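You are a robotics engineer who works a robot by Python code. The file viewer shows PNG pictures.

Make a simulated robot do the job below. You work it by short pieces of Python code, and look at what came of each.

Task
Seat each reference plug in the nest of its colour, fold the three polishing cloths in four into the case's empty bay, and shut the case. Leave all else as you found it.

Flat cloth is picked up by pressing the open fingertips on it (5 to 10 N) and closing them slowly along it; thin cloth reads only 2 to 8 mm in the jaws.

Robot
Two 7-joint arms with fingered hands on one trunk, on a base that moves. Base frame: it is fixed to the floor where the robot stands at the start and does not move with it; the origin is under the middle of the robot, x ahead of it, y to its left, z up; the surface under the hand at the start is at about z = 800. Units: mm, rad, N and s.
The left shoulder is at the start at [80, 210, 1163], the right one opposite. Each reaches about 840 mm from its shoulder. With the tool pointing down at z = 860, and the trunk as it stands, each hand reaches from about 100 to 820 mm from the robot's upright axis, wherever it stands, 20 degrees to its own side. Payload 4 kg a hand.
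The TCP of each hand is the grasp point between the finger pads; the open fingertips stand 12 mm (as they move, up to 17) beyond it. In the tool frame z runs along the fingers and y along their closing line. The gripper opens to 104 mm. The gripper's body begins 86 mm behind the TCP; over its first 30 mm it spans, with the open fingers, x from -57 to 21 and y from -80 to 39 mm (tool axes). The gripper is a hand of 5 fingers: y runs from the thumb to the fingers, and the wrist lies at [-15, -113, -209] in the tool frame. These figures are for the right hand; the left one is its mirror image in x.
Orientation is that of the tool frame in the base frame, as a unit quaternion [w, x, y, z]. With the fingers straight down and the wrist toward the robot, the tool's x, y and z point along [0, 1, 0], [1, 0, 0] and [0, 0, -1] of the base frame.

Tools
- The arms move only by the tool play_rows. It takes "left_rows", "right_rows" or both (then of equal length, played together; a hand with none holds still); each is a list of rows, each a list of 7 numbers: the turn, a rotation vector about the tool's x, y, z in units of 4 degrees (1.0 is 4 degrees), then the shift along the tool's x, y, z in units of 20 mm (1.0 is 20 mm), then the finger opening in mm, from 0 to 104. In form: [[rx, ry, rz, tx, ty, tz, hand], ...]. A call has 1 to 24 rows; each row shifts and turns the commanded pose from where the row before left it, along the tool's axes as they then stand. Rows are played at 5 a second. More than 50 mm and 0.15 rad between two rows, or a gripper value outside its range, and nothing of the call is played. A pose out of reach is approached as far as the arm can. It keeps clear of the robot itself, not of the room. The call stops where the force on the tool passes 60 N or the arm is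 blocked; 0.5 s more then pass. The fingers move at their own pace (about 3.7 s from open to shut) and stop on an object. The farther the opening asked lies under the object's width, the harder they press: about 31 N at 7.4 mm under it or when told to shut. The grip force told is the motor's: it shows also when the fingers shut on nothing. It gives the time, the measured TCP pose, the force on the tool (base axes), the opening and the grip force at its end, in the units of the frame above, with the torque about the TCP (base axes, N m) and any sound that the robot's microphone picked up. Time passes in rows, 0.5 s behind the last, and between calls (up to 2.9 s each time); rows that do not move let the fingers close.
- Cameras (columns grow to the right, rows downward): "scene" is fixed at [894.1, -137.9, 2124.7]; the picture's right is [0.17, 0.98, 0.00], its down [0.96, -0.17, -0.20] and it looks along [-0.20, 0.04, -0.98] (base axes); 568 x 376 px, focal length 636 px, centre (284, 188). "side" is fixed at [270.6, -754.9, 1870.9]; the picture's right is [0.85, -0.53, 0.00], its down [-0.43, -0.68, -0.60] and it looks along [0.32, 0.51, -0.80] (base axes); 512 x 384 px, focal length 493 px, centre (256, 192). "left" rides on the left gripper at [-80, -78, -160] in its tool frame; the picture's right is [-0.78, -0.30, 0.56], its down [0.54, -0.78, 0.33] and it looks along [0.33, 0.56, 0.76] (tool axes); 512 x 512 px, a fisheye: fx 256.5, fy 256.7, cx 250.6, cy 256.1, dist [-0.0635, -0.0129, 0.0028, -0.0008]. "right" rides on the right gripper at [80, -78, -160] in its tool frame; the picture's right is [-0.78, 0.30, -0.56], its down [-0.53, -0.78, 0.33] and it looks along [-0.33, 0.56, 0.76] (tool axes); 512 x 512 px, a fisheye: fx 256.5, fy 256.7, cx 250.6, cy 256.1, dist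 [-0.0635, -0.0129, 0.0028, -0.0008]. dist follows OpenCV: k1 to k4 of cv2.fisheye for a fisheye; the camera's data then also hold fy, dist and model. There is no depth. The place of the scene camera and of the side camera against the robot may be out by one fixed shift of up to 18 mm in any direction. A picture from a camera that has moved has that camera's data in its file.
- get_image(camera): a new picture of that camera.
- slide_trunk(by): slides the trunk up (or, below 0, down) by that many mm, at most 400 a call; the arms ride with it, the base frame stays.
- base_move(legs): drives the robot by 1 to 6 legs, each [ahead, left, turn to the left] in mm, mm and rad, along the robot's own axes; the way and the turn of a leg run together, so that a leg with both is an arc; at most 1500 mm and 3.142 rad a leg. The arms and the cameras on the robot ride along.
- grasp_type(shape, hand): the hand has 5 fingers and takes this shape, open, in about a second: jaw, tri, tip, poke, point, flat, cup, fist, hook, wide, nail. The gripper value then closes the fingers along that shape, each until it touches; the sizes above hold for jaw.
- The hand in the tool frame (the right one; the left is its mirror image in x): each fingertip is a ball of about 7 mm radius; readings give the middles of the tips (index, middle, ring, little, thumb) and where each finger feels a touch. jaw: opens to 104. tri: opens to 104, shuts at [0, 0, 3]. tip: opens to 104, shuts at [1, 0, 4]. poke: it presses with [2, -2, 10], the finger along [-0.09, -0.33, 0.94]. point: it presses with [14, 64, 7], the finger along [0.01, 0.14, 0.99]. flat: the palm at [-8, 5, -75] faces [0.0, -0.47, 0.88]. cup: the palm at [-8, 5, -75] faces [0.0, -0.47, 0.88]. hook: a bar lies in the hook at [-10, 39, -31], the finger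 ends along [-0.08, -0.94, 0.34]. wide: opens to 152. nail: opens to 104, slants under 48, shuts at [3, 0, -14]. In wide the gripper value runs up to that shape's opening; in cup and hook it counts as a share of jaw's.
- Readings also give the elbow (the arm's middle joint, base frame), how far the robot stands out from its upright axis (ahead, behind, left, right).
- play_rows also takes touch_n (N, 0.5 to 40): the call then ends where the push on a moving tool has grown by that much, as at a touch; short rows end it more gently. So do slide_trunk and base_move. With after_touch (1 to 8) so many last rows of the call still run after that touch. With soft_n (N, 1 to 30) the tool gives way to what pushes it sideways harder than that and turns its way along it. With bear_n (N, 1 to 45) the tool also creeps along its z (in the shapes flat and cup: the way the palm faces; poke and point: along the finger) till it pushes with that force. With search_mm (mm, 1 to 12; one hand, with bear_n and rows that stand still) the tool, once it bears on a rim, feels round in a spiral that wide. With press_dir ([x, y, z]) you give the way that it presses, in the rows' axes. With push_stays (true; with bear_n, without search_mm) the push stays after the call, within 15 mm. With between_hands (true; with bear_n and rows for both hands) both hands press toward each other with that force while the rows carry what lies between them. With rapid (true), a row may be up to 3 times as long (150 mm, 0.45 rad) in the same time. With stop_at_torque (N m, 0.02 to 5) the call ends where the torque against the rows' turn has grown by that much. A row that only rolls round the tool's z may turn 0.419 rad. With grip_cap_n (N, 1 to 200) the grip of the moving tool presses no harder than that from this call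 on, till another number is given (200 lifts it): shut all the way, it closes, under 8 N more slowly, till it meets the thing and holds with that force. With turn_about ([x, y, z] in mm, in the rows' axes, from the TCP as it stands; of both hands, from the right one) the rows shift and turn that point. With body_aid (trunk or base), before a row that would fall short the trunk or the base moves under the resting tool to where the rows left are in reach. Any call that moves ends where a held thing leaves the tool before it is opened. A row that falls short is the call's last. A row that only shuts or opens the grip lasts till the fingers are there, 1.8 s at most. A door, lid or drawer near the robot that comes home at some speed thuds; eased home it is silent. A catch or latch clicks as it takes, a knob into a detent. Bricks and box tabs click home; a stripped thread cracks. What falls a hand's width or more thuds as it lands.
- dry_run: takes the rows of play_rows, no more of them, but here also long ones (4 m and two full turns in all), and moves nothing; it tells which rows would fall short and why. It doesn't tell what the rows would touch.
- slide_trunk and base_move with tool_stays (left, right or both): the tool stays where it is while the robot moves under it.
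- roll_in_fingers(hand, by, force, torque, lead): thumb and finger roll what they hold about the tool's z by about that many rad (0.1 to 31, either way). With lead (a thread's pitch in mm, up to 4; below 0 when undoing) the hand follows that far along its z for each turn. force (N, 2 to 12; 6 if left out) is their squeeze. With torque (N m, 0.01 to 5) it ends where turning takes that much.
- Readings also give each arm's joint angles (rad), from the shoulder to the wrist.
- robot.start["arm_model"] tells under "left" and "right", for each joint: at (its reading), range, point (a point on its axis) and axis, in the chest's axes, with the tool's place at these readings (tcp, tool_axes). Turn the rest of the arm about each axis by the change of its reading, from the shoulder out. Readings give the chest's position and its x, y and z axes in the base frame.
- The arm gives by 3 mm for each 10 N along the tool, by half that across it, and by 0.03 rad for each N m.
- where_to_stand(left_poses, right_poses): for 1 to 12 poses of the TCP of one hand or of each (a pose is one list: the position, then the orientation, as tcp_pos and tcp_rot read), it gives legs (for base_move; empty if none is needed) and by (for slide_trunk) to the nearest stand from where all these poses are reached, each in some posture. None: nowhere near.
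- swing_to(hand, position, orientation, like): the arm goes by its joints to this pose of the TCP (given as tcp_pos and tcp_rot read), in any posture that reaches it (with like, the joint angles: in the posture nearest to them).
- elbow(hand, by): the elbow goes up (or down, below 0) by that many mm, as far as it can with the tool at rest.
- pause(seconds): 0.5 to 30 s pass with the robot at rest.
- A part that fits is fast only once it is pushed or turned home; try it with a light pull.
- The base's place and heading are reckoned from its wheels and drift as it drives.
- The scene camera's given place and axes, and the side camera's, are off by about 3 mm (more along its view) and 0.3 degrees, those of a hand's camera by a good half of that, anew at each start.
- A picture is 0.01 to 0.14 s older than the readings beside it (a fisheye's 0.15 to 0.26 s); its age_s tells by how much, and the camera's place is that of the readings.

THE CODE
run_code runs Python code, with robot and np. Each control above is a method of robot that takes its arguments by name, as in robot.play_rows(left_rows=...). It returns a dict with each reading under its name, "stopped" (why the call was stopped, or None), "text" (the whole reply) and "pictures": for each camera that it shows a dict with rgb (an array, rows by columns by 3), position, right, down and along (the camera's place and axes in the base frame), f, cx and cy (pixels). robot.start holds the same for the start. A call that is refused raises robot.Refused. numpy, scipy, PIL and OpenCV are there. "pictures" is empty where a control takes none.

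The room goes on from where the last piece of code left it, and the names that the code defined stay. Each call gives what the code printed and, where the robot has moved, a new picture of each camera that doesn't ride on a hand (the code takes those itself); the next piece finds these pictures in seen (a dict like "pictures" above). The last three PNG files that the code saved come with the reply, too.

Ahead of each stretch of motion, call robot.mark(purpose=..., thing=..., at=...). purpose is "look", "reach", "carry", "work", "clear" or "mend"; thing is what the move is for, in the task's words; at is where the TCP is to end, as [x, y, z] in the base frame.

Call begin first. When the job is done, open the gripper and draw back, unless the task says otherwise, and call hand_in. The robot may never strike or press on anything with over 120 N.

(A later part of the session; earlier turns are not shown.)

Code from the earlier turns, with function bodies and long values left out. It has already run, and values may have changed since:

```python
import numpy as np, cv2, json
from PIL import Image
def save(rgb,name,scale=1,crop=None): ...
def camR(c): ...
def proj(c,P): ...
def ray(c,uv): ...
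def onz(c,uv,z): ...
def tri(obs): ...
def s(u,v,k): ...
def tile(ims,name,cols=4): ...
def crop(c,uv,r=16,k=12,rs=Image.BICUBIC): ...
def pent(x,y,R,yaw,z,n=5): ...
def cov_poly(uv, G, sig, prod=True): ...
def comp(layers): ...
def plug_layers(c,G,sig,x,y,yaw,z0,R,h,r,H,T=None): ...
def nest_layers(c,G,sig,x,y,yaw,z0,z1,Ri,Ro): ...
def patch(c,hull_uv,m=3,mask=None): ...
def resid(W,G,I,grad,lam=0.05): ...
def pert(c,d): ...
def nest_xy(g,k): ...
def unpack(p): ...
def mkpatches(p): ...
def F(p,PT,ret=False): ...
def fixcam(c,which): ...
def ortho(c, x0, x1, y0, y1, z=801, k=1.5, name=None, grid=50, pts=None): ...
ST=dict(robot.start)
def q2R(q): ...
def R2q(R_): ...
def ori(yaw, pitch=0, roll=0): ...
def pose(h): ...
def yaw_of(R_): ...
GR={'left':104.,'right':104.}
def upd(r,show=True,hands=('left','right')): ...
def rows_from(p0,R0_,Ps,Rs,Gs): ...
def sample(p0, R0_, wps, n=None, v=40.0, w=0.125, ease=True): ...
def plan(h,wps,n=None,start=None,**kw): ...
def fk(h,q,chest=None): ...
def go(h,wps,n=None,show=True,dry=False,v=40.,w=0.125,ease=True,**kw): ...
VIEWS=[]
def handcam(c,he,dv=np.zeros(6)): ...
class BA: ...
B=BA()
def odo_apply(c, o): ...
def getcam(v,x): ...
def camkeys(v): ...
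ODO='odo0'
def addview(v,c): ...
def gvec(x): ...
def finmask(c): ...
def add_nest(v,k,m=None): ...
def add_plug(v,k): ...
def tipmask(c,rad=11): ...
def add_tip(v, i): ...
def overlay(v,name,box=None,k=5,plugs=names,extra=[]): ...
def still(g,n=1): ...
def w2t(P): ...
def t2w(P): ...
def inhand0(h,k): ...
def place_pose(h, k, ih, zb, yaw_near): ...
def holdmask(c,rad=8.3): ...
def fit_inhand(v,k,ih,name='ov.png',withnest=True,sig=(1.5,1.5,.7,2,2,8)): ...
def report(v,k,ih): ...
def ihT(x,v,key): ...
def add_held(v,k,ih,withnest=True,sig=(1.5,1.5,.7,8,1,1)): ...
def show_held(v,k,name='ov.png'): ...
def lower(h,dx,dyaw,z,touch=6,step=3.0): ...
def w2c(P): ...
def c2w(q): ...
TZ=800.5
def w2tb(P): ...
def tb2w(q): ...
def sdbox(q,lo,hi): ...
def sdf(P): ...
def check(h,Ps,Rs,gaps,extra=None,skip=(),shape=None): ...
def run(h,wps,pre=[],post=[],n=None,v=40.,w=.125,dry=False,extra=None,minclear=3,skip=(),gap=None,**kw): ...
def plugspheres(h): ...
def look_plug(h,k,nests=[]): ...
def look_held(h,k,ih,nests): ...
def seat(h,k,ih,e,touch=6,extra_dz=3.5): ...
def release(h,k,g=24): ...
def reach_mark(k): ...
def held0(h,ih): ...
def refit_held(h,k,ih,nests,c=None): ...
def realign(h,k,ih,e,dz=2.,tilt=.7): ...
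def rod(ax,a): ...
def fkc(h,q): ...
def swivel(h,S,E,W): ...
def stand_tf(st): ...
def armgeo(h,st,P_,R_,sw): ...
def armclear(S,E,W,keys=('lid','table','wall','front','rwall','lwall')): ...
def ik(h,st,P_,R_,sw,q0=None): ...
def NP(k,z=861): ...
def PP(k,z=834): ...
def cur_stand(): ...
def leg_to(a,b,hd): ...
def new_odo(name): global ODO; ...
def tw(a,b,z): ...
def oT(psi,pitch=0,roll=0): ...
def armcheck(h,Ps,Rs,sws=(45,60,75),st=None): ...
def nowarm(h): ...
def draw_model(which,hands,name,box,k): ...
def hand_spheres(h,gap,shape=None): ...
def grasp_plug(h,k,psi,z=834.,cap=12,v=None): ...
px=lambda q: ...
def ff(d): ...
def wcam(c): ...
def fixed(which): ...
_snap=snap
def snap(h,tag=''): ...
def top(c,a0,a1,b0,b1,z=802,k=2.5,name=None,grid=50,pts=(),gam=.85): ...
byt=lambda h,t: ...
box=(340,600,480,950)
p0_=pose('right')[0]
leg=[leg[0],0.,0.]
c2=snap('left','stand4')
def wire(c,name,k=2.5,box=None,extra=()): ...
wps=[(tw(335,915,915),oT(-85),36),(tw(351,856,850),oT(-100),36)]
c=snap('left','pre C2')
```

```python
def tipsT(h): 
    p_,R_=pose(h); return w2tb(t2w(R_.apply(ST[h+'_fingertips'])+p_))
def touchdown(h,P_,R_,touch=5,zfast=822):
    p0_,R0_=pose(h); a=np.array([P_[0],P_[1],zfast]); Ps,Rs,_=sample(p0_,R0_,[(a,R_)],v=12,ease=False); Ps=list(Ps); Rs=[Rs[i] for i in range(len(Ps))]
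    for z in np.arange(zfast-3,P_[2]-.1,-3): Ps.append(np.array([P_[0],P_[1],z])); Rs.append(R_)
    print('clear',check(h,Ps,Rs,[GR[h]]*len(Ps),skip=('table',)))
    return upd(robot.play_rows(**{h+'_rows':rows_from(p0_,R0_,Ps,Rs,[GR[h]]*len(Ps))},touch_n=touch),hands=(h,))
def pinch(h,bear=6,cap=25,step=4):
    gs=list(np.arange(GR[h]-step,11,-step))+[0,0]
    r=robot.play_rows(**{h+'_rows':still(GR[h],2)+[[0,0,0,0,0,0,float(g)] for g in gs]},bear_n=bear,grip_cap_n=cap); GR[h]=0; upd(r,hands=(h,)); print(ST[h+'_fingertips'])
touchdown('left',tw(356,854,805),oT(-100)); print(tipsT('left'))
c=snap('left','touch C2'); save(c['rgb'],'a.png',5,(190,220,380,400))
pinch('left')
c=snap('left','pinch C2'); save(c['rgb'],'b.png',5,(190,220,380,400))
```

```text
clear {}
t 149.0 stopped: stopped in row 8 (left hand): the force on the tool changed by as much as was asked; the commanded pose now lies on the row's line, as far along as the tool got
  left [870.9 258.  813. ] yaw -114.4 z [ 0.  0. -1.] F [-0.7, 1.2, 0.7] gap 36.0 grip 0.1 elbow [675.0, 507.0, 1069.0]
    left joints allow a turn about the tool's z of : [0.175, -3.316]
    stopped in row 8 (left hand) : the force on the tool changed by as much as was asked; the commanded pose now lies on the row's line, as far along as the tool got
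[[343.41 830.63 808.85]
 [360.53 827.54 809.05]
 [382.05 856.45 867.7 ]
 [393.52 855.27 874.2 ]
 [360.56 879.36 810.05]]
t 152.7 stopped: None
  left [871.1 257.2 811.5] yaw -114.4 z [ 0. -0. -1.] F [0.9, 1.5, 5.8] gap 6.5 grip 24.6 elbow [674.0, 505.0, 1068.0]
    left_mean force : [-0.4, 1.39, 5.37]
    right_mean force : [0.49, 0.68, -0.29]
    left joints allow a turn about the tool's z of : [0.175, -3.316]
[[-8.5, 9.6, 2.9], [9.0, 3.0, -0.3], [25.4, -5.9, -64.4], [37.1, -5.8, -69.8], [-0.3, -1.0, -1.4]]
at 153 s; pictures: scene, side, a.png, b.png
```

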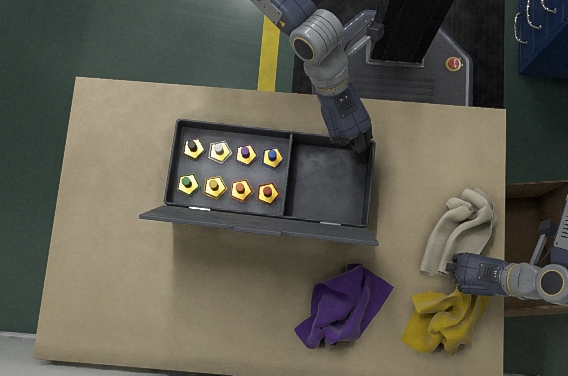

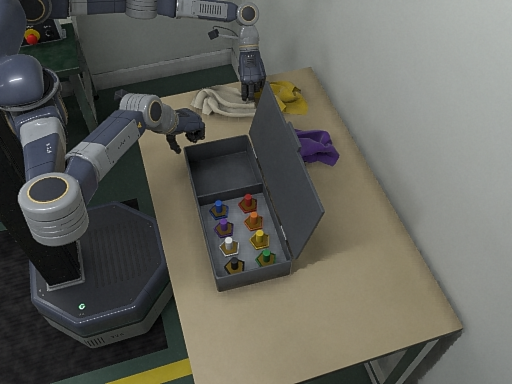

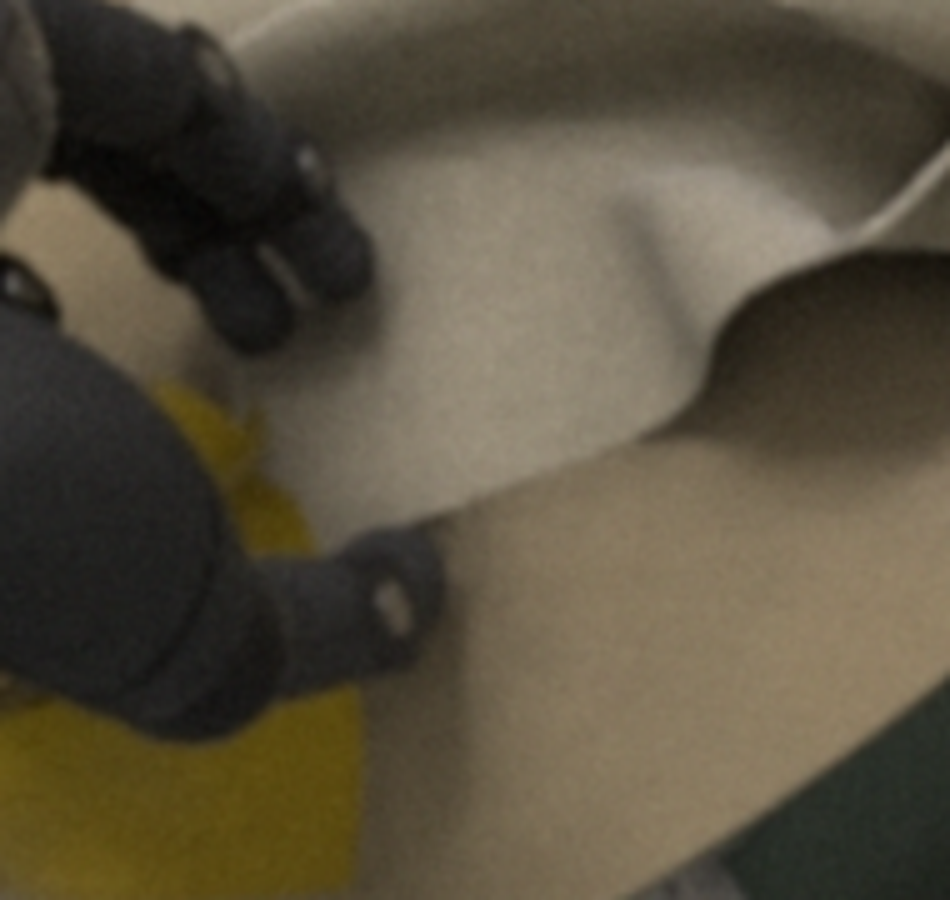

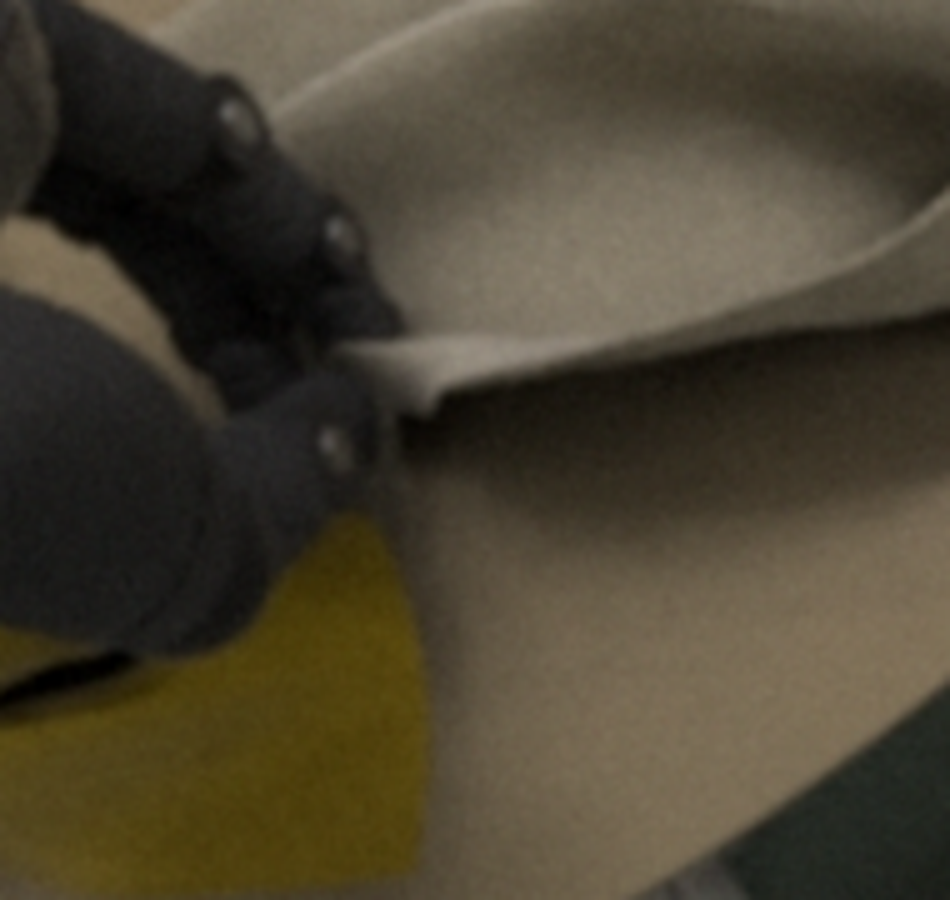

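```python
robot.mark(purpose='work',thing='white polishing cloth',at=[float(x) for x in tw(300,880,950)])
p0_=pose('left')[0]
run('left',[(p0_+[-3,0,30],None),(tw(310,870,950),oT(-80))],v=22,skip=('table',))
print(ST['left_fingertips'])
c=snap('left','lift'); save(c['rgb'],'L.png',2); c=snap('right','lift'); save(c['rgb'],'R.png',4,(100,0,350,230))
save(fixed('side')['rgb'],'s.png',7,(160,10,330,150))
```

```text
9 rows; clear {} | ['every row is in reach']
t 155.2 stopped: None
  left [830.  286.1 946.8] yaw -94.1 z [-0.01 -0.   -1.  ] F [-0.2, 2.2, -1.4] gap 0.4 grip 24.5 elbow [663.0, 627.0, 1106.0]
    left joints allow a turn about the tool's z of : [1.222, -3.491]
  err [ 0.09  1.08 -3.2 ] [-0.13 -0.34  0.01]
[[-11.3, 6.8, 3.3], [9.8, -0.8, -1.4], [25.2, -4.3, -66.2], [36.3, -6.2, -70.7], [0.7, 6.1, -1.9]]
at 155 s; pictures: scene, side, L.png, R.png, s.png
```

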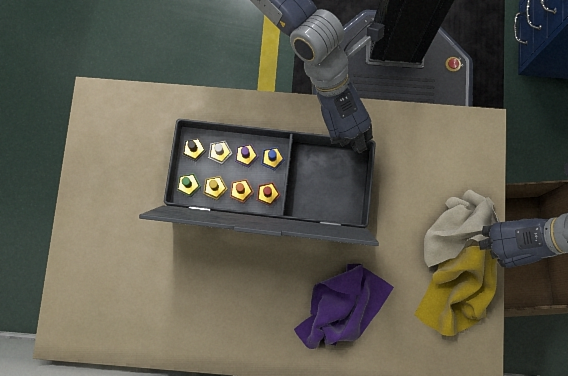

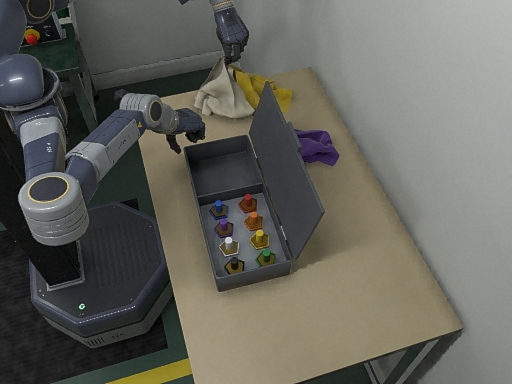

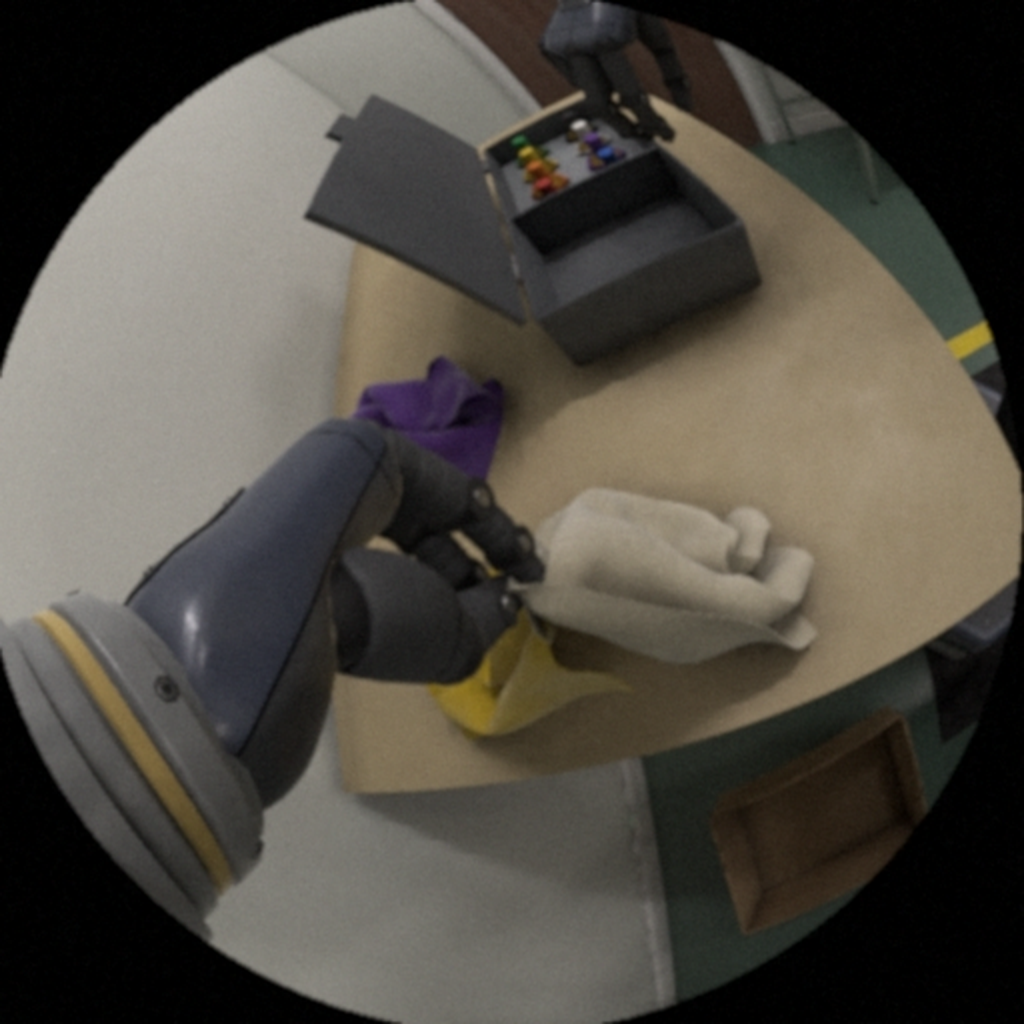

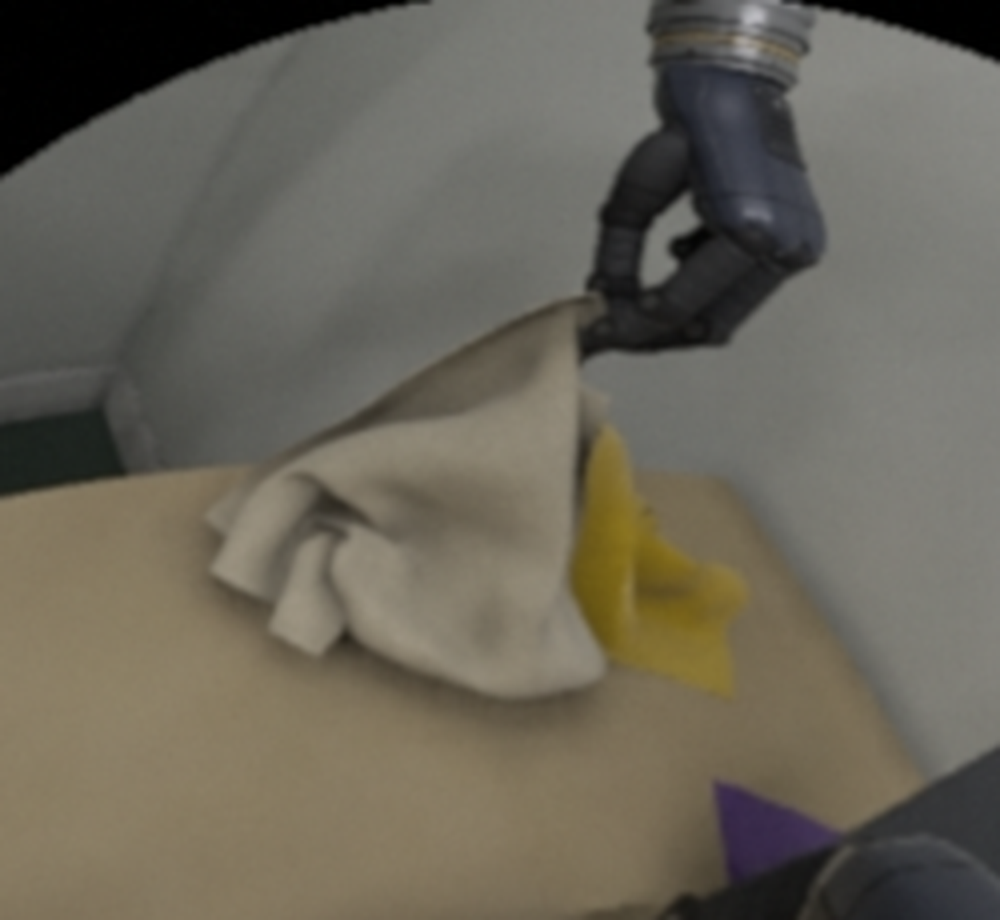

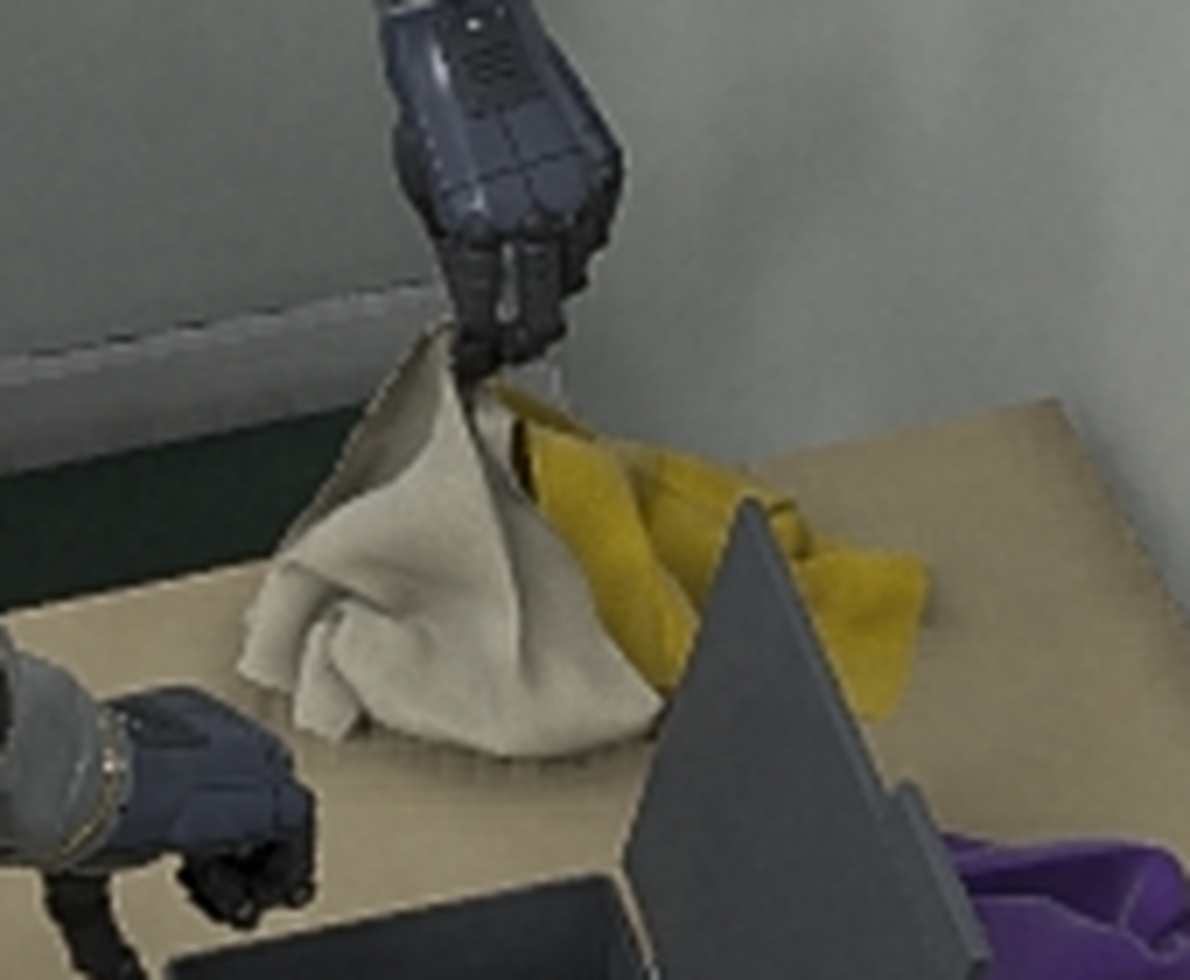

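```python
def G(rgb,g=.75): return (255*(rgb/255.)**g).astype(np.uint8)
save(G(VIEWS[-2]['rgb']),'L.png',8,(200,240,340,390)); save(G(VIEWS[-1]['rgb']),'R.png',10,(210,50,310,170)); save(G(fixed('scene')['rgb']),'s.png',8,(400,180,530,345))
```

```text
at 155 s; pictures: L.png, R.png, s.png
```

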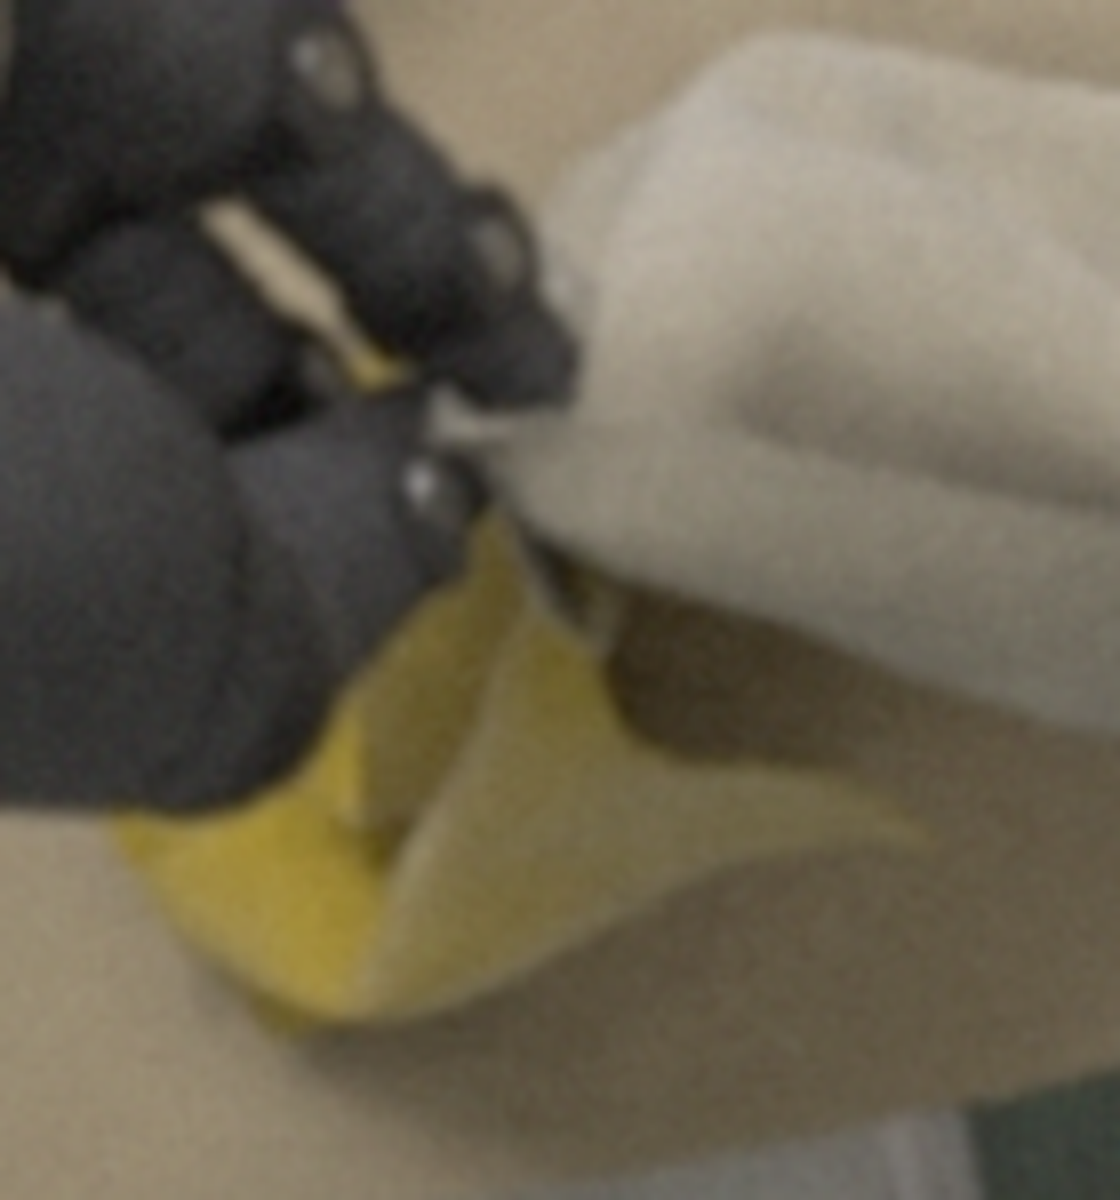

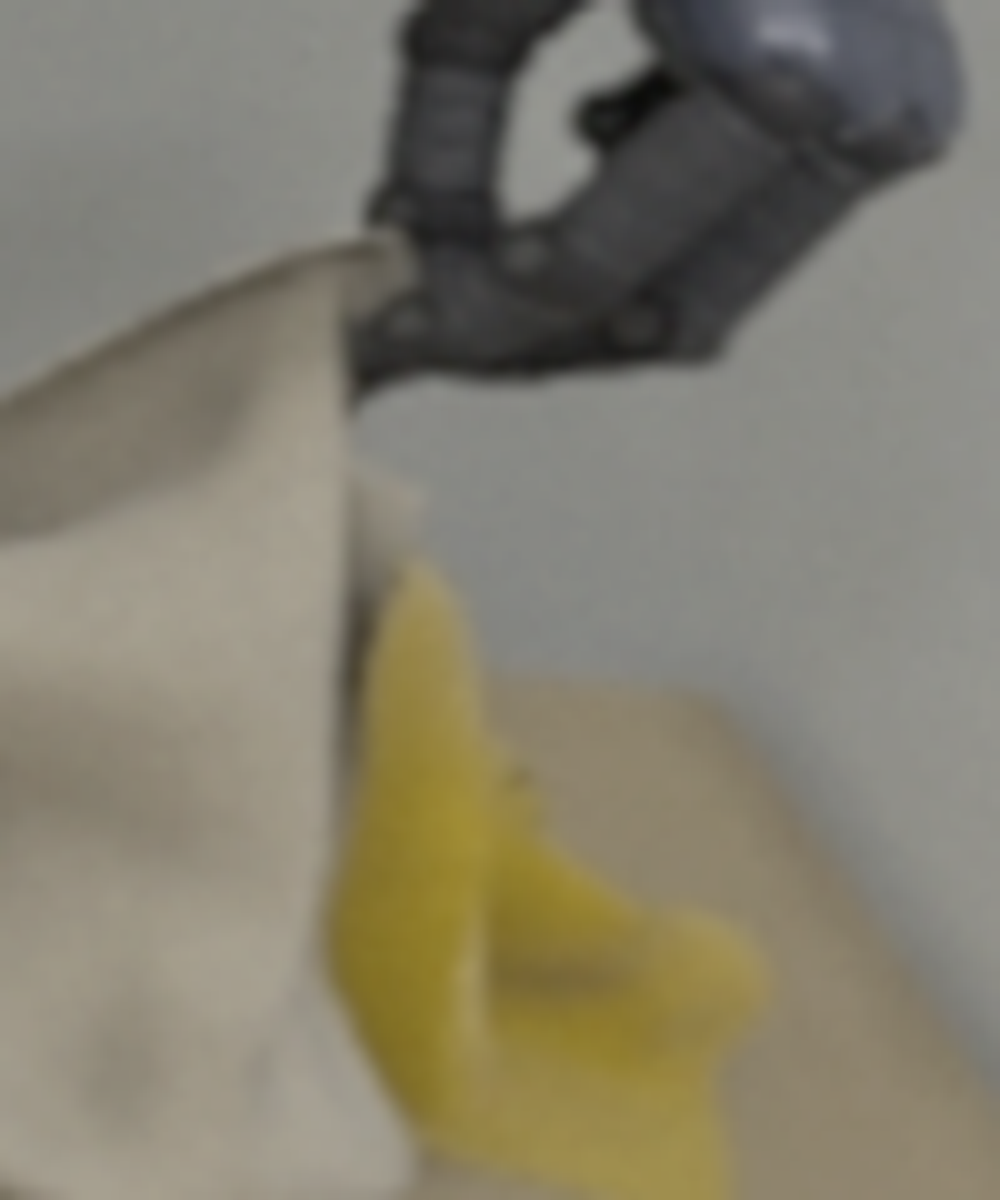

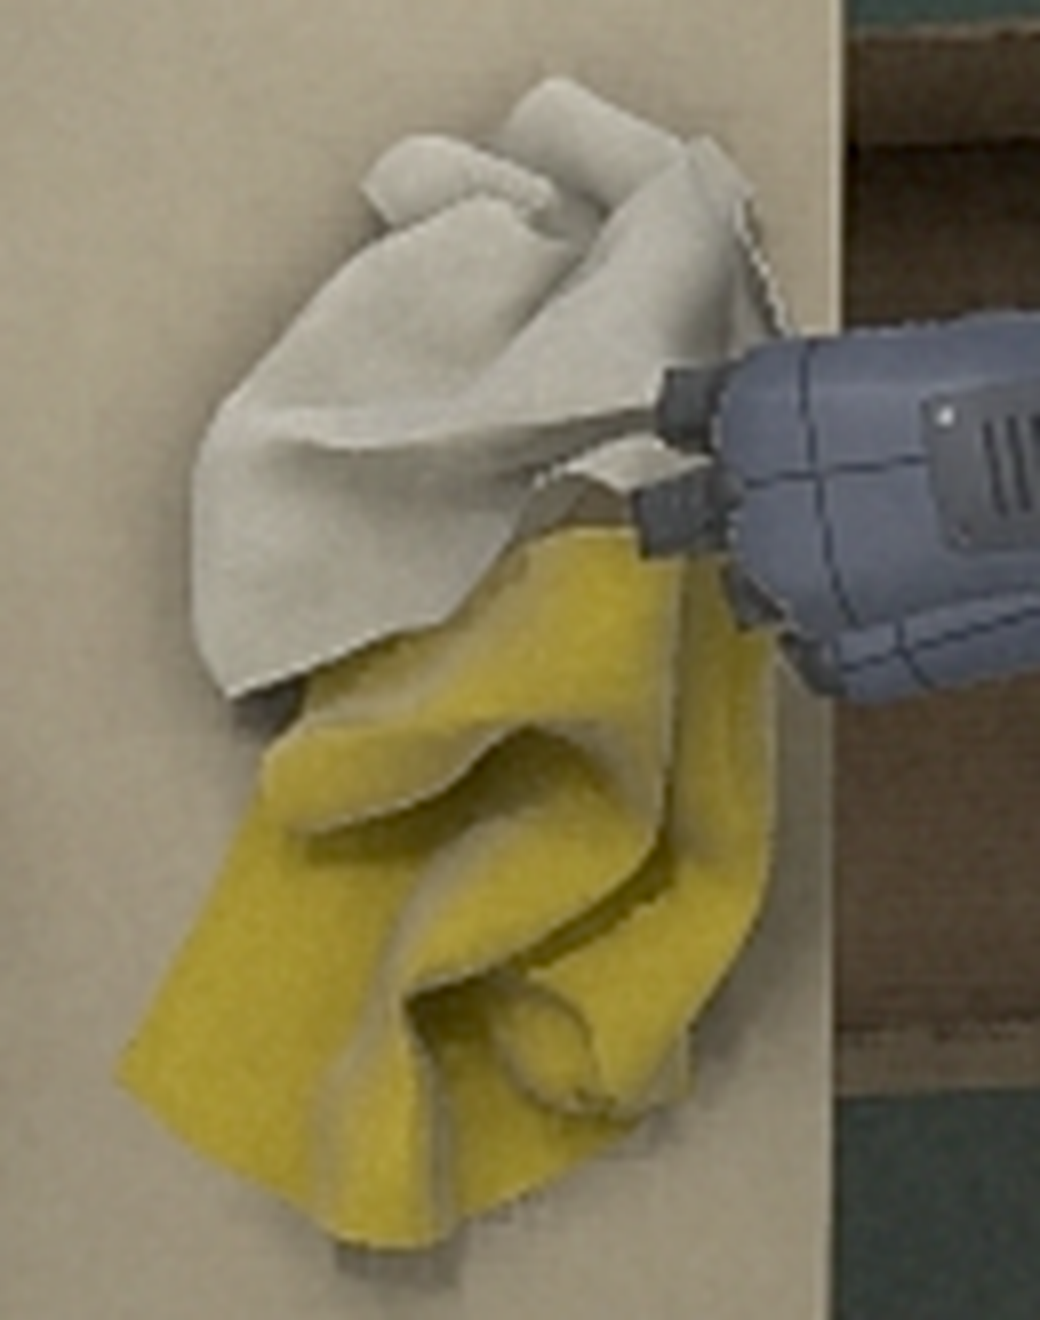

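```python
run('left',[(tw(330,850,1065),oT(-70))],v=40)
print(ST['left_fingertips'])
def views(tag='',sbox=(150,0,330,150)):
    cl=snap('left',tag); cr=snap('right',tag)
    ims=[Image.fromarray(G(cl['rgb'],.85)).resize((768,768),Image.BICUBIC),Image.fromarray(G(cr['rgb'],.85)).resize((768,768),Image.BICUBIC)]
    tile(ims,'hands.png',2); sd=fixed('side'); sc=fixed('scene')
    a=Image.fromarray(sd['rgb']).crop(sbox); a=a.resize((a.width*5,a.height*5),Image.BICUBIC); b=top(sc,0,560,600,960,k=1.6)
    T=Image.new('RGB',(a.width+b.width,max(a.height,b.height))); T.paste(a,(0,0)); T.paste(b,(a.width,0)); T.save('fixed.png')
    return cl,cr,sc,sd
cl,cr,sc,sd=views('lift2')
```

```text
6 rows; clear {} | ['every row is in reach']
t 157.6 stopped: None
  left [ 844.5  260.3 1064.4] yaw -84.0 z [ 0.  0. -1.] F [-0.4, 2.2, -2.3] gap 0.4 grip 24.7 elbow [676.0, 603.0, 1174.0]
    left joints allow a turn about the tool's z of : [0.873, -2.793]
  err [ 0.07 -0.44 -0.6 ] [ 0.11  0.12 -0.07]
[[-8.8, 8.2, 4.6], [10.2, -5.5, -4.8], [25.2, -4.3, -66.2], [36.3, -6.2, -70.7], [1.1, 5.3, -2.6]]
at 159 s; pictures: scene, side, hands.png, fixed.png
```

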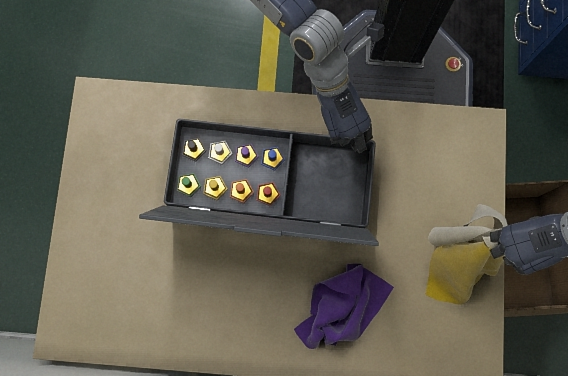

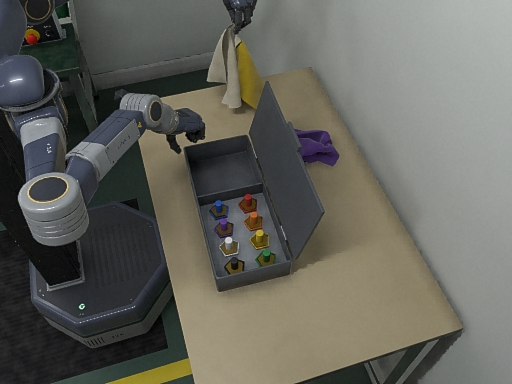

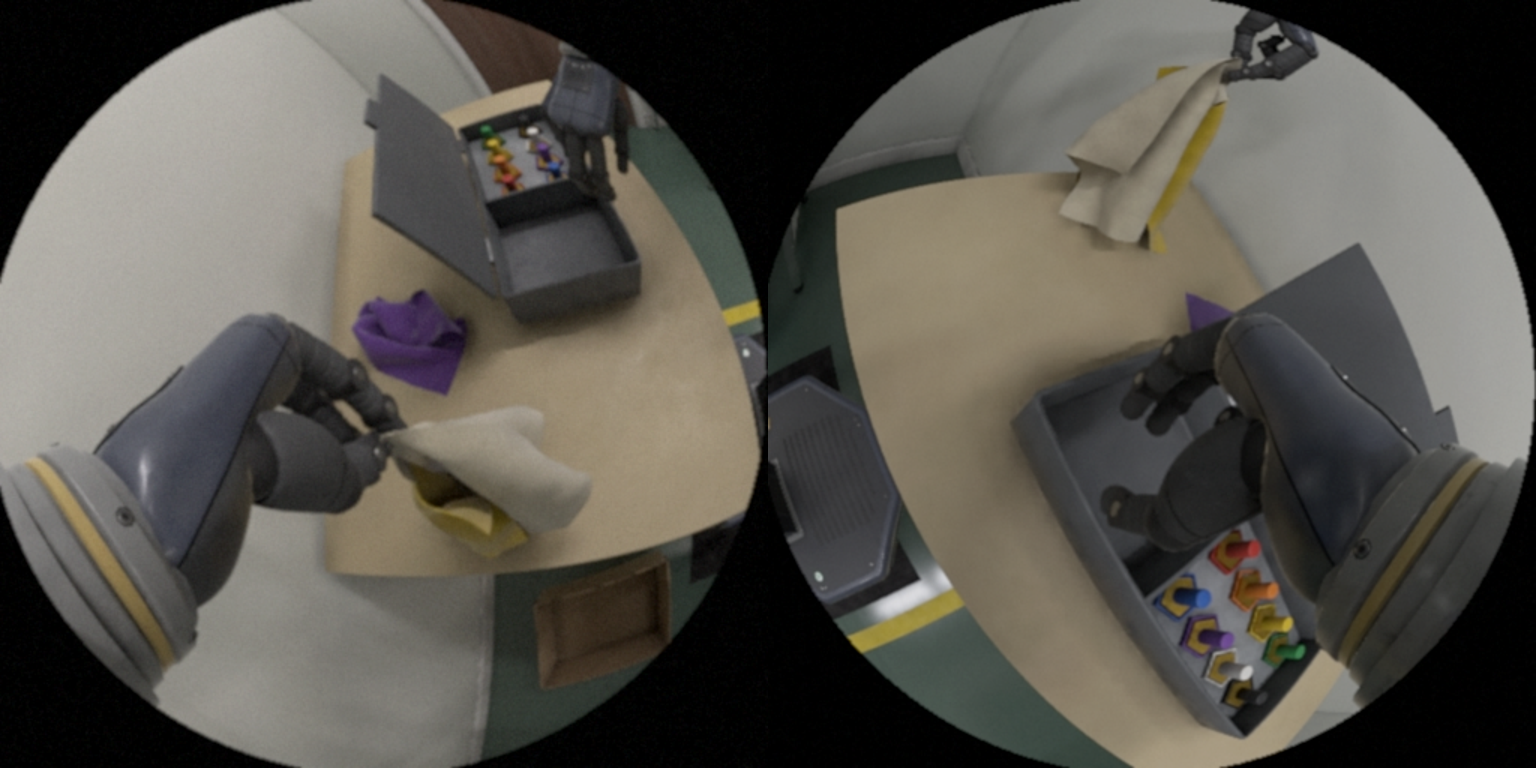

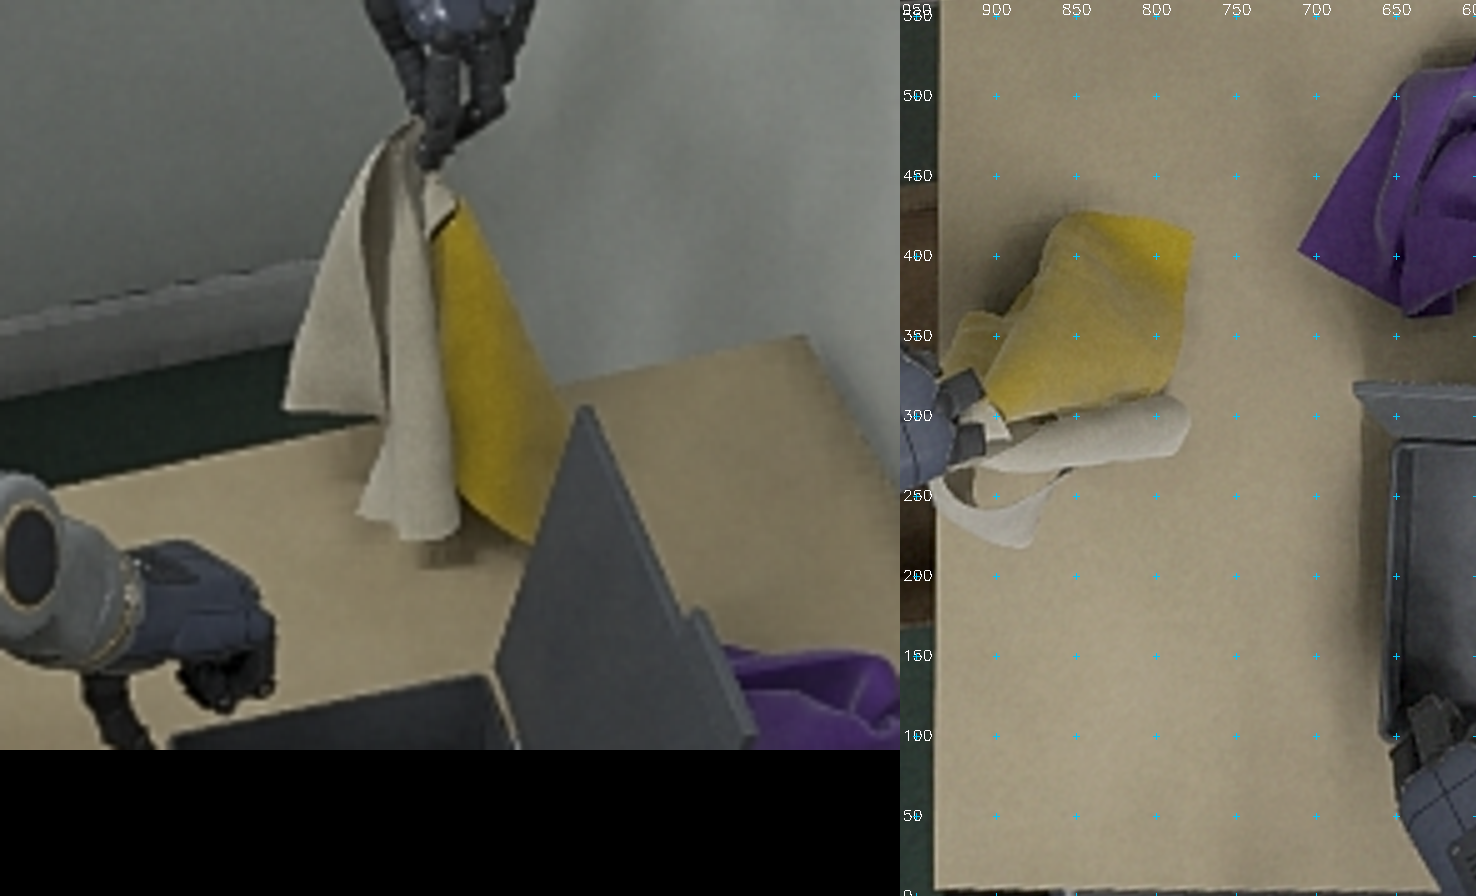

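```python
save(G(cr['rgb']),'R.png',8,(190,20,370,180)); save(sd['rgb'],'s.png',10,(195,10,285,120)); save(G(cl['rgb']),'L.png',7,(220,250,410,390))
```

```text
at 159 s; pictures: R.png, s.png, L.png
```

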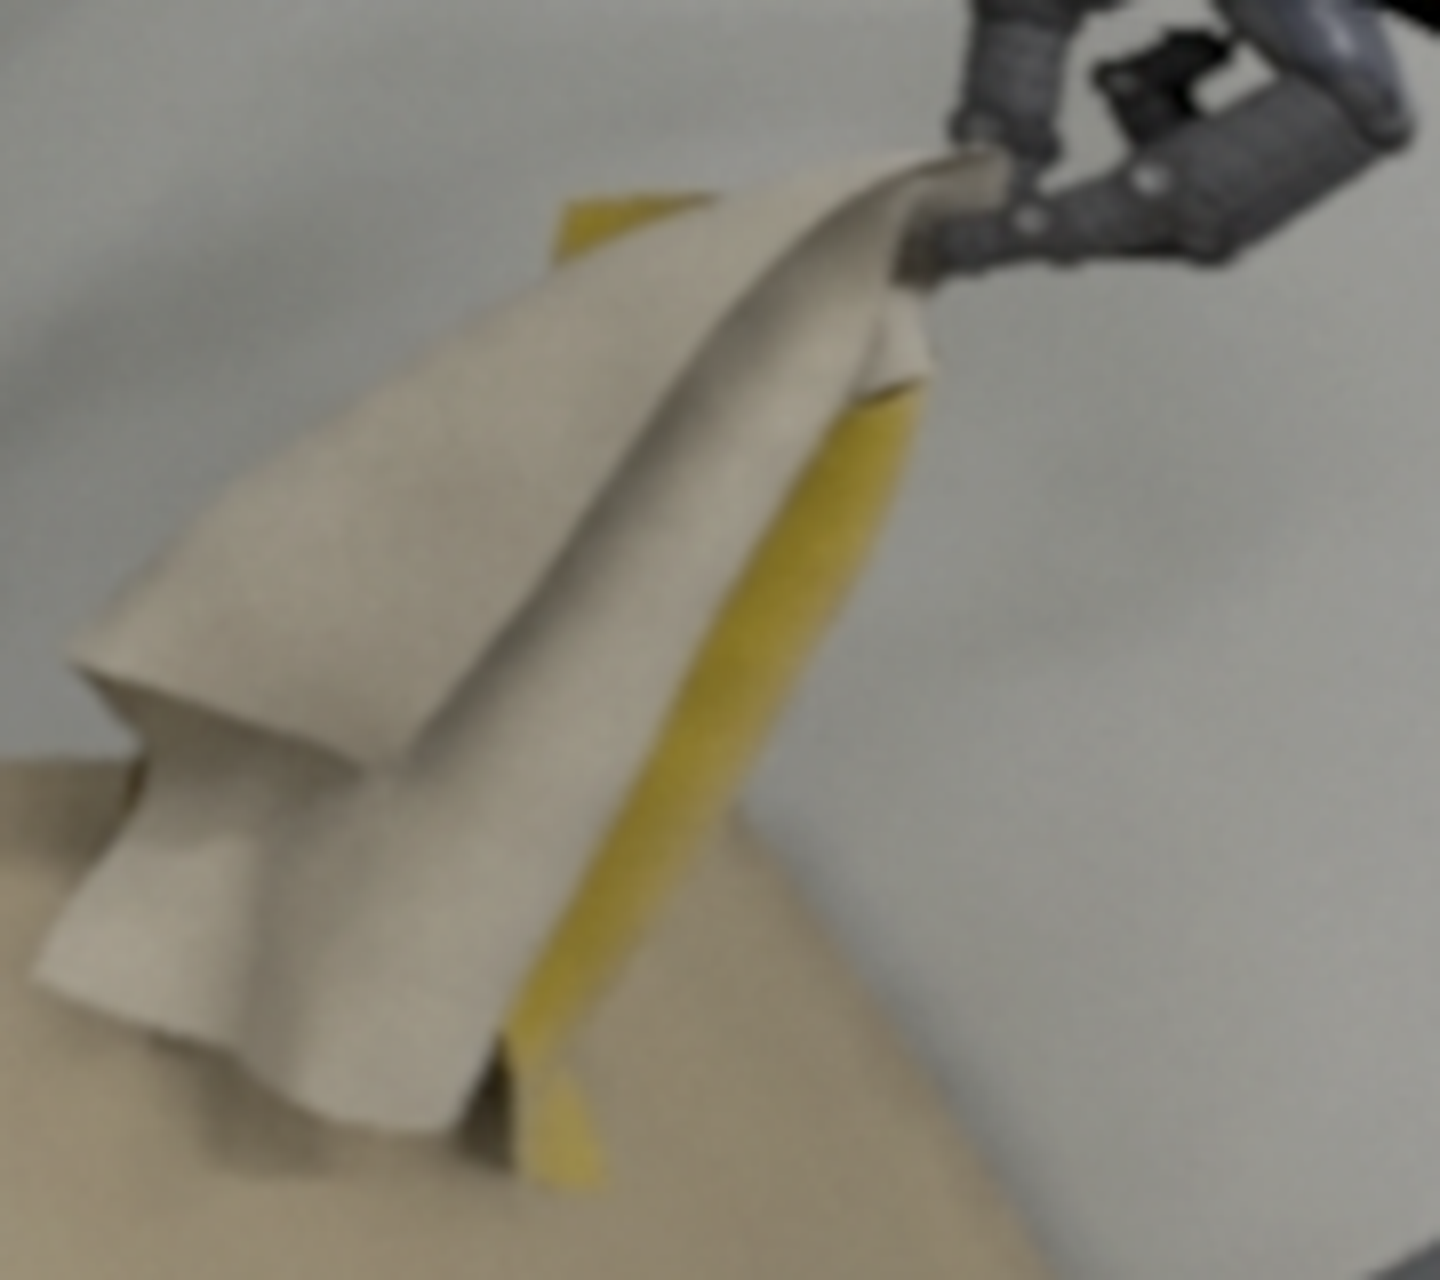

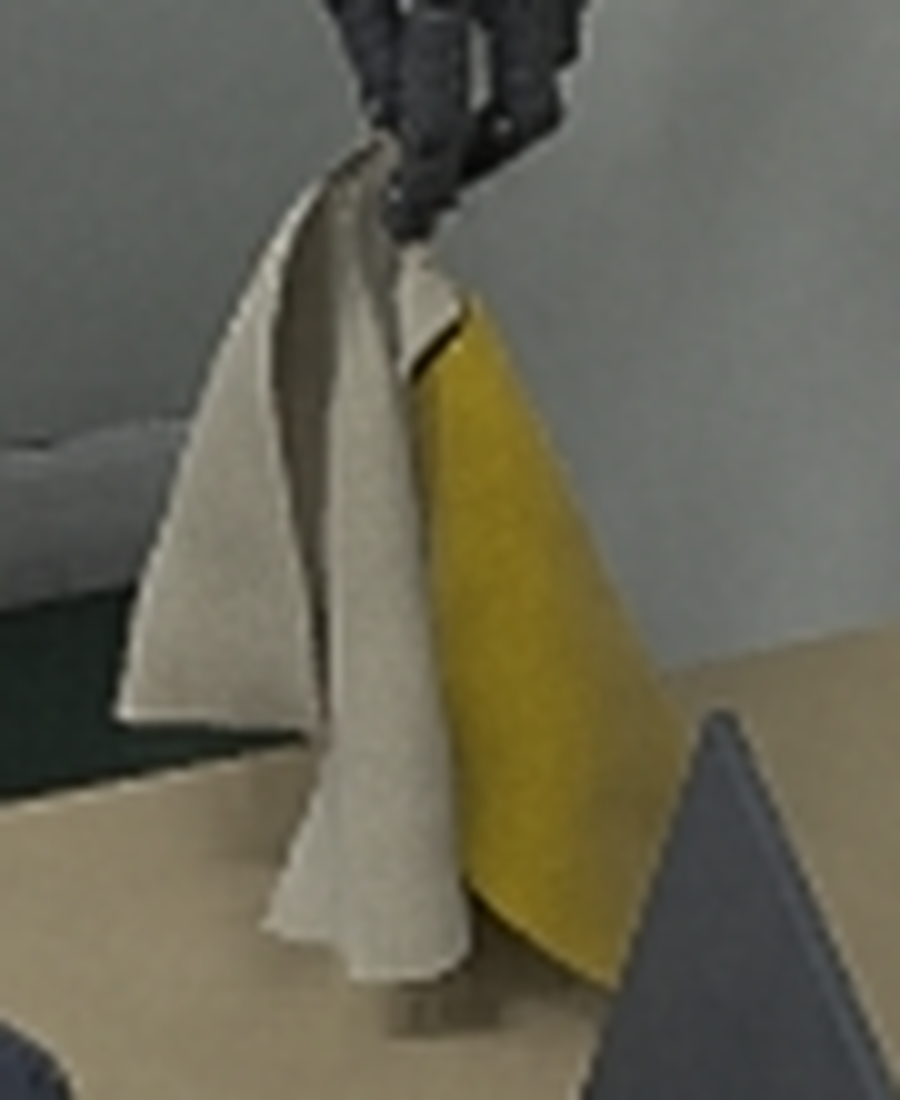

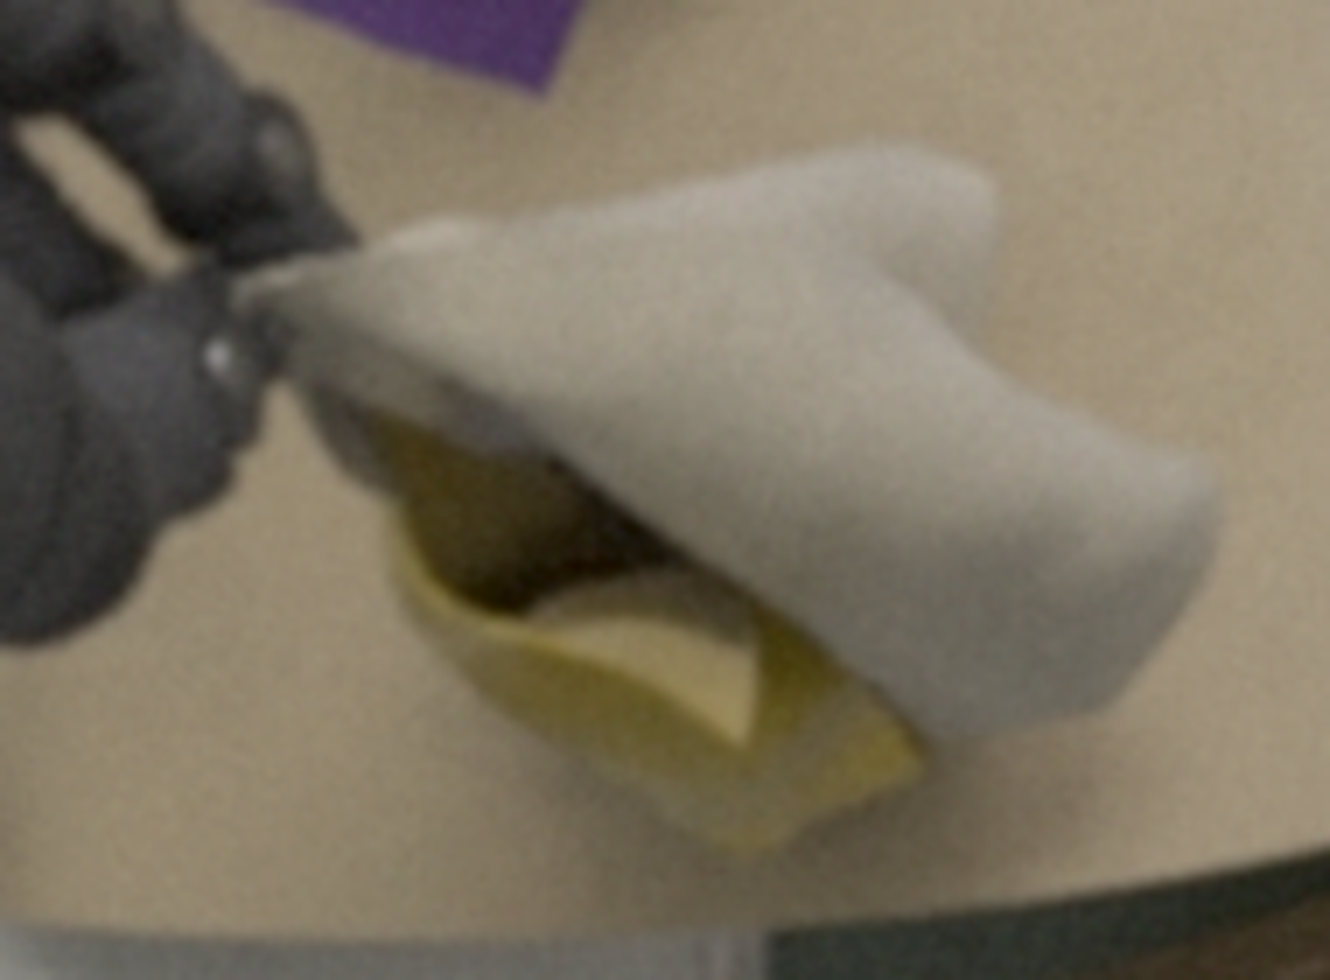

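```python
cR=wcam(cr); cLw=wcam(cl)
def pxr(q,k,org): return np.array(q)/k+np.array(org)-.5
def T3(**o):
    ob=[(c,pxr(q,k,org)) for (c,k,org),q in ((VW[n],q) for n,q in o.items())]
    P_,e=tri(ob); return w2tb(P_).round(),round(float(np.abs(e).max()),1)
VW=dict(R=(cR,8,(190,20)),S=(sd,10,(195,10)),L=(cLw,7,(220,250)))
print('tcp',w2tb(t2w(pose('left')[0])))
for n,o in dict(joint=dict(R=(925,385),S=(468,300)),pinch=dict(R=(1000,165),S=(390,140),L=(240,295)),C3=dict(R=(375,770),S=(322,732)),foldtip=dict(R=(68,658),S=(120,718)),bottom=dict(R=(35,972),S=(265,925)),bfold=dict(R=(445,1128),S=(465,965)),ycorner=dict(R=(567,205),L=(745,745))).items(): print(n,*T3(**o))
```

```text
tcp [ 330.18  849.59 1064.4 ]
joint [ 341.  833. 1031.] 1.4
pinch [ 322.  846. 1080.] 0.1
C3 [290. 827. 902.] 0.1
foldtip [237. 864. 896.] 1.6
bottom [276. 861. 801.] 0.2
bfold [316. 773. 847.] 0.8
ycorner [ 294.  893. 1017.] 0.6
at 159 s; pictures: none, as the robot has not moved
```

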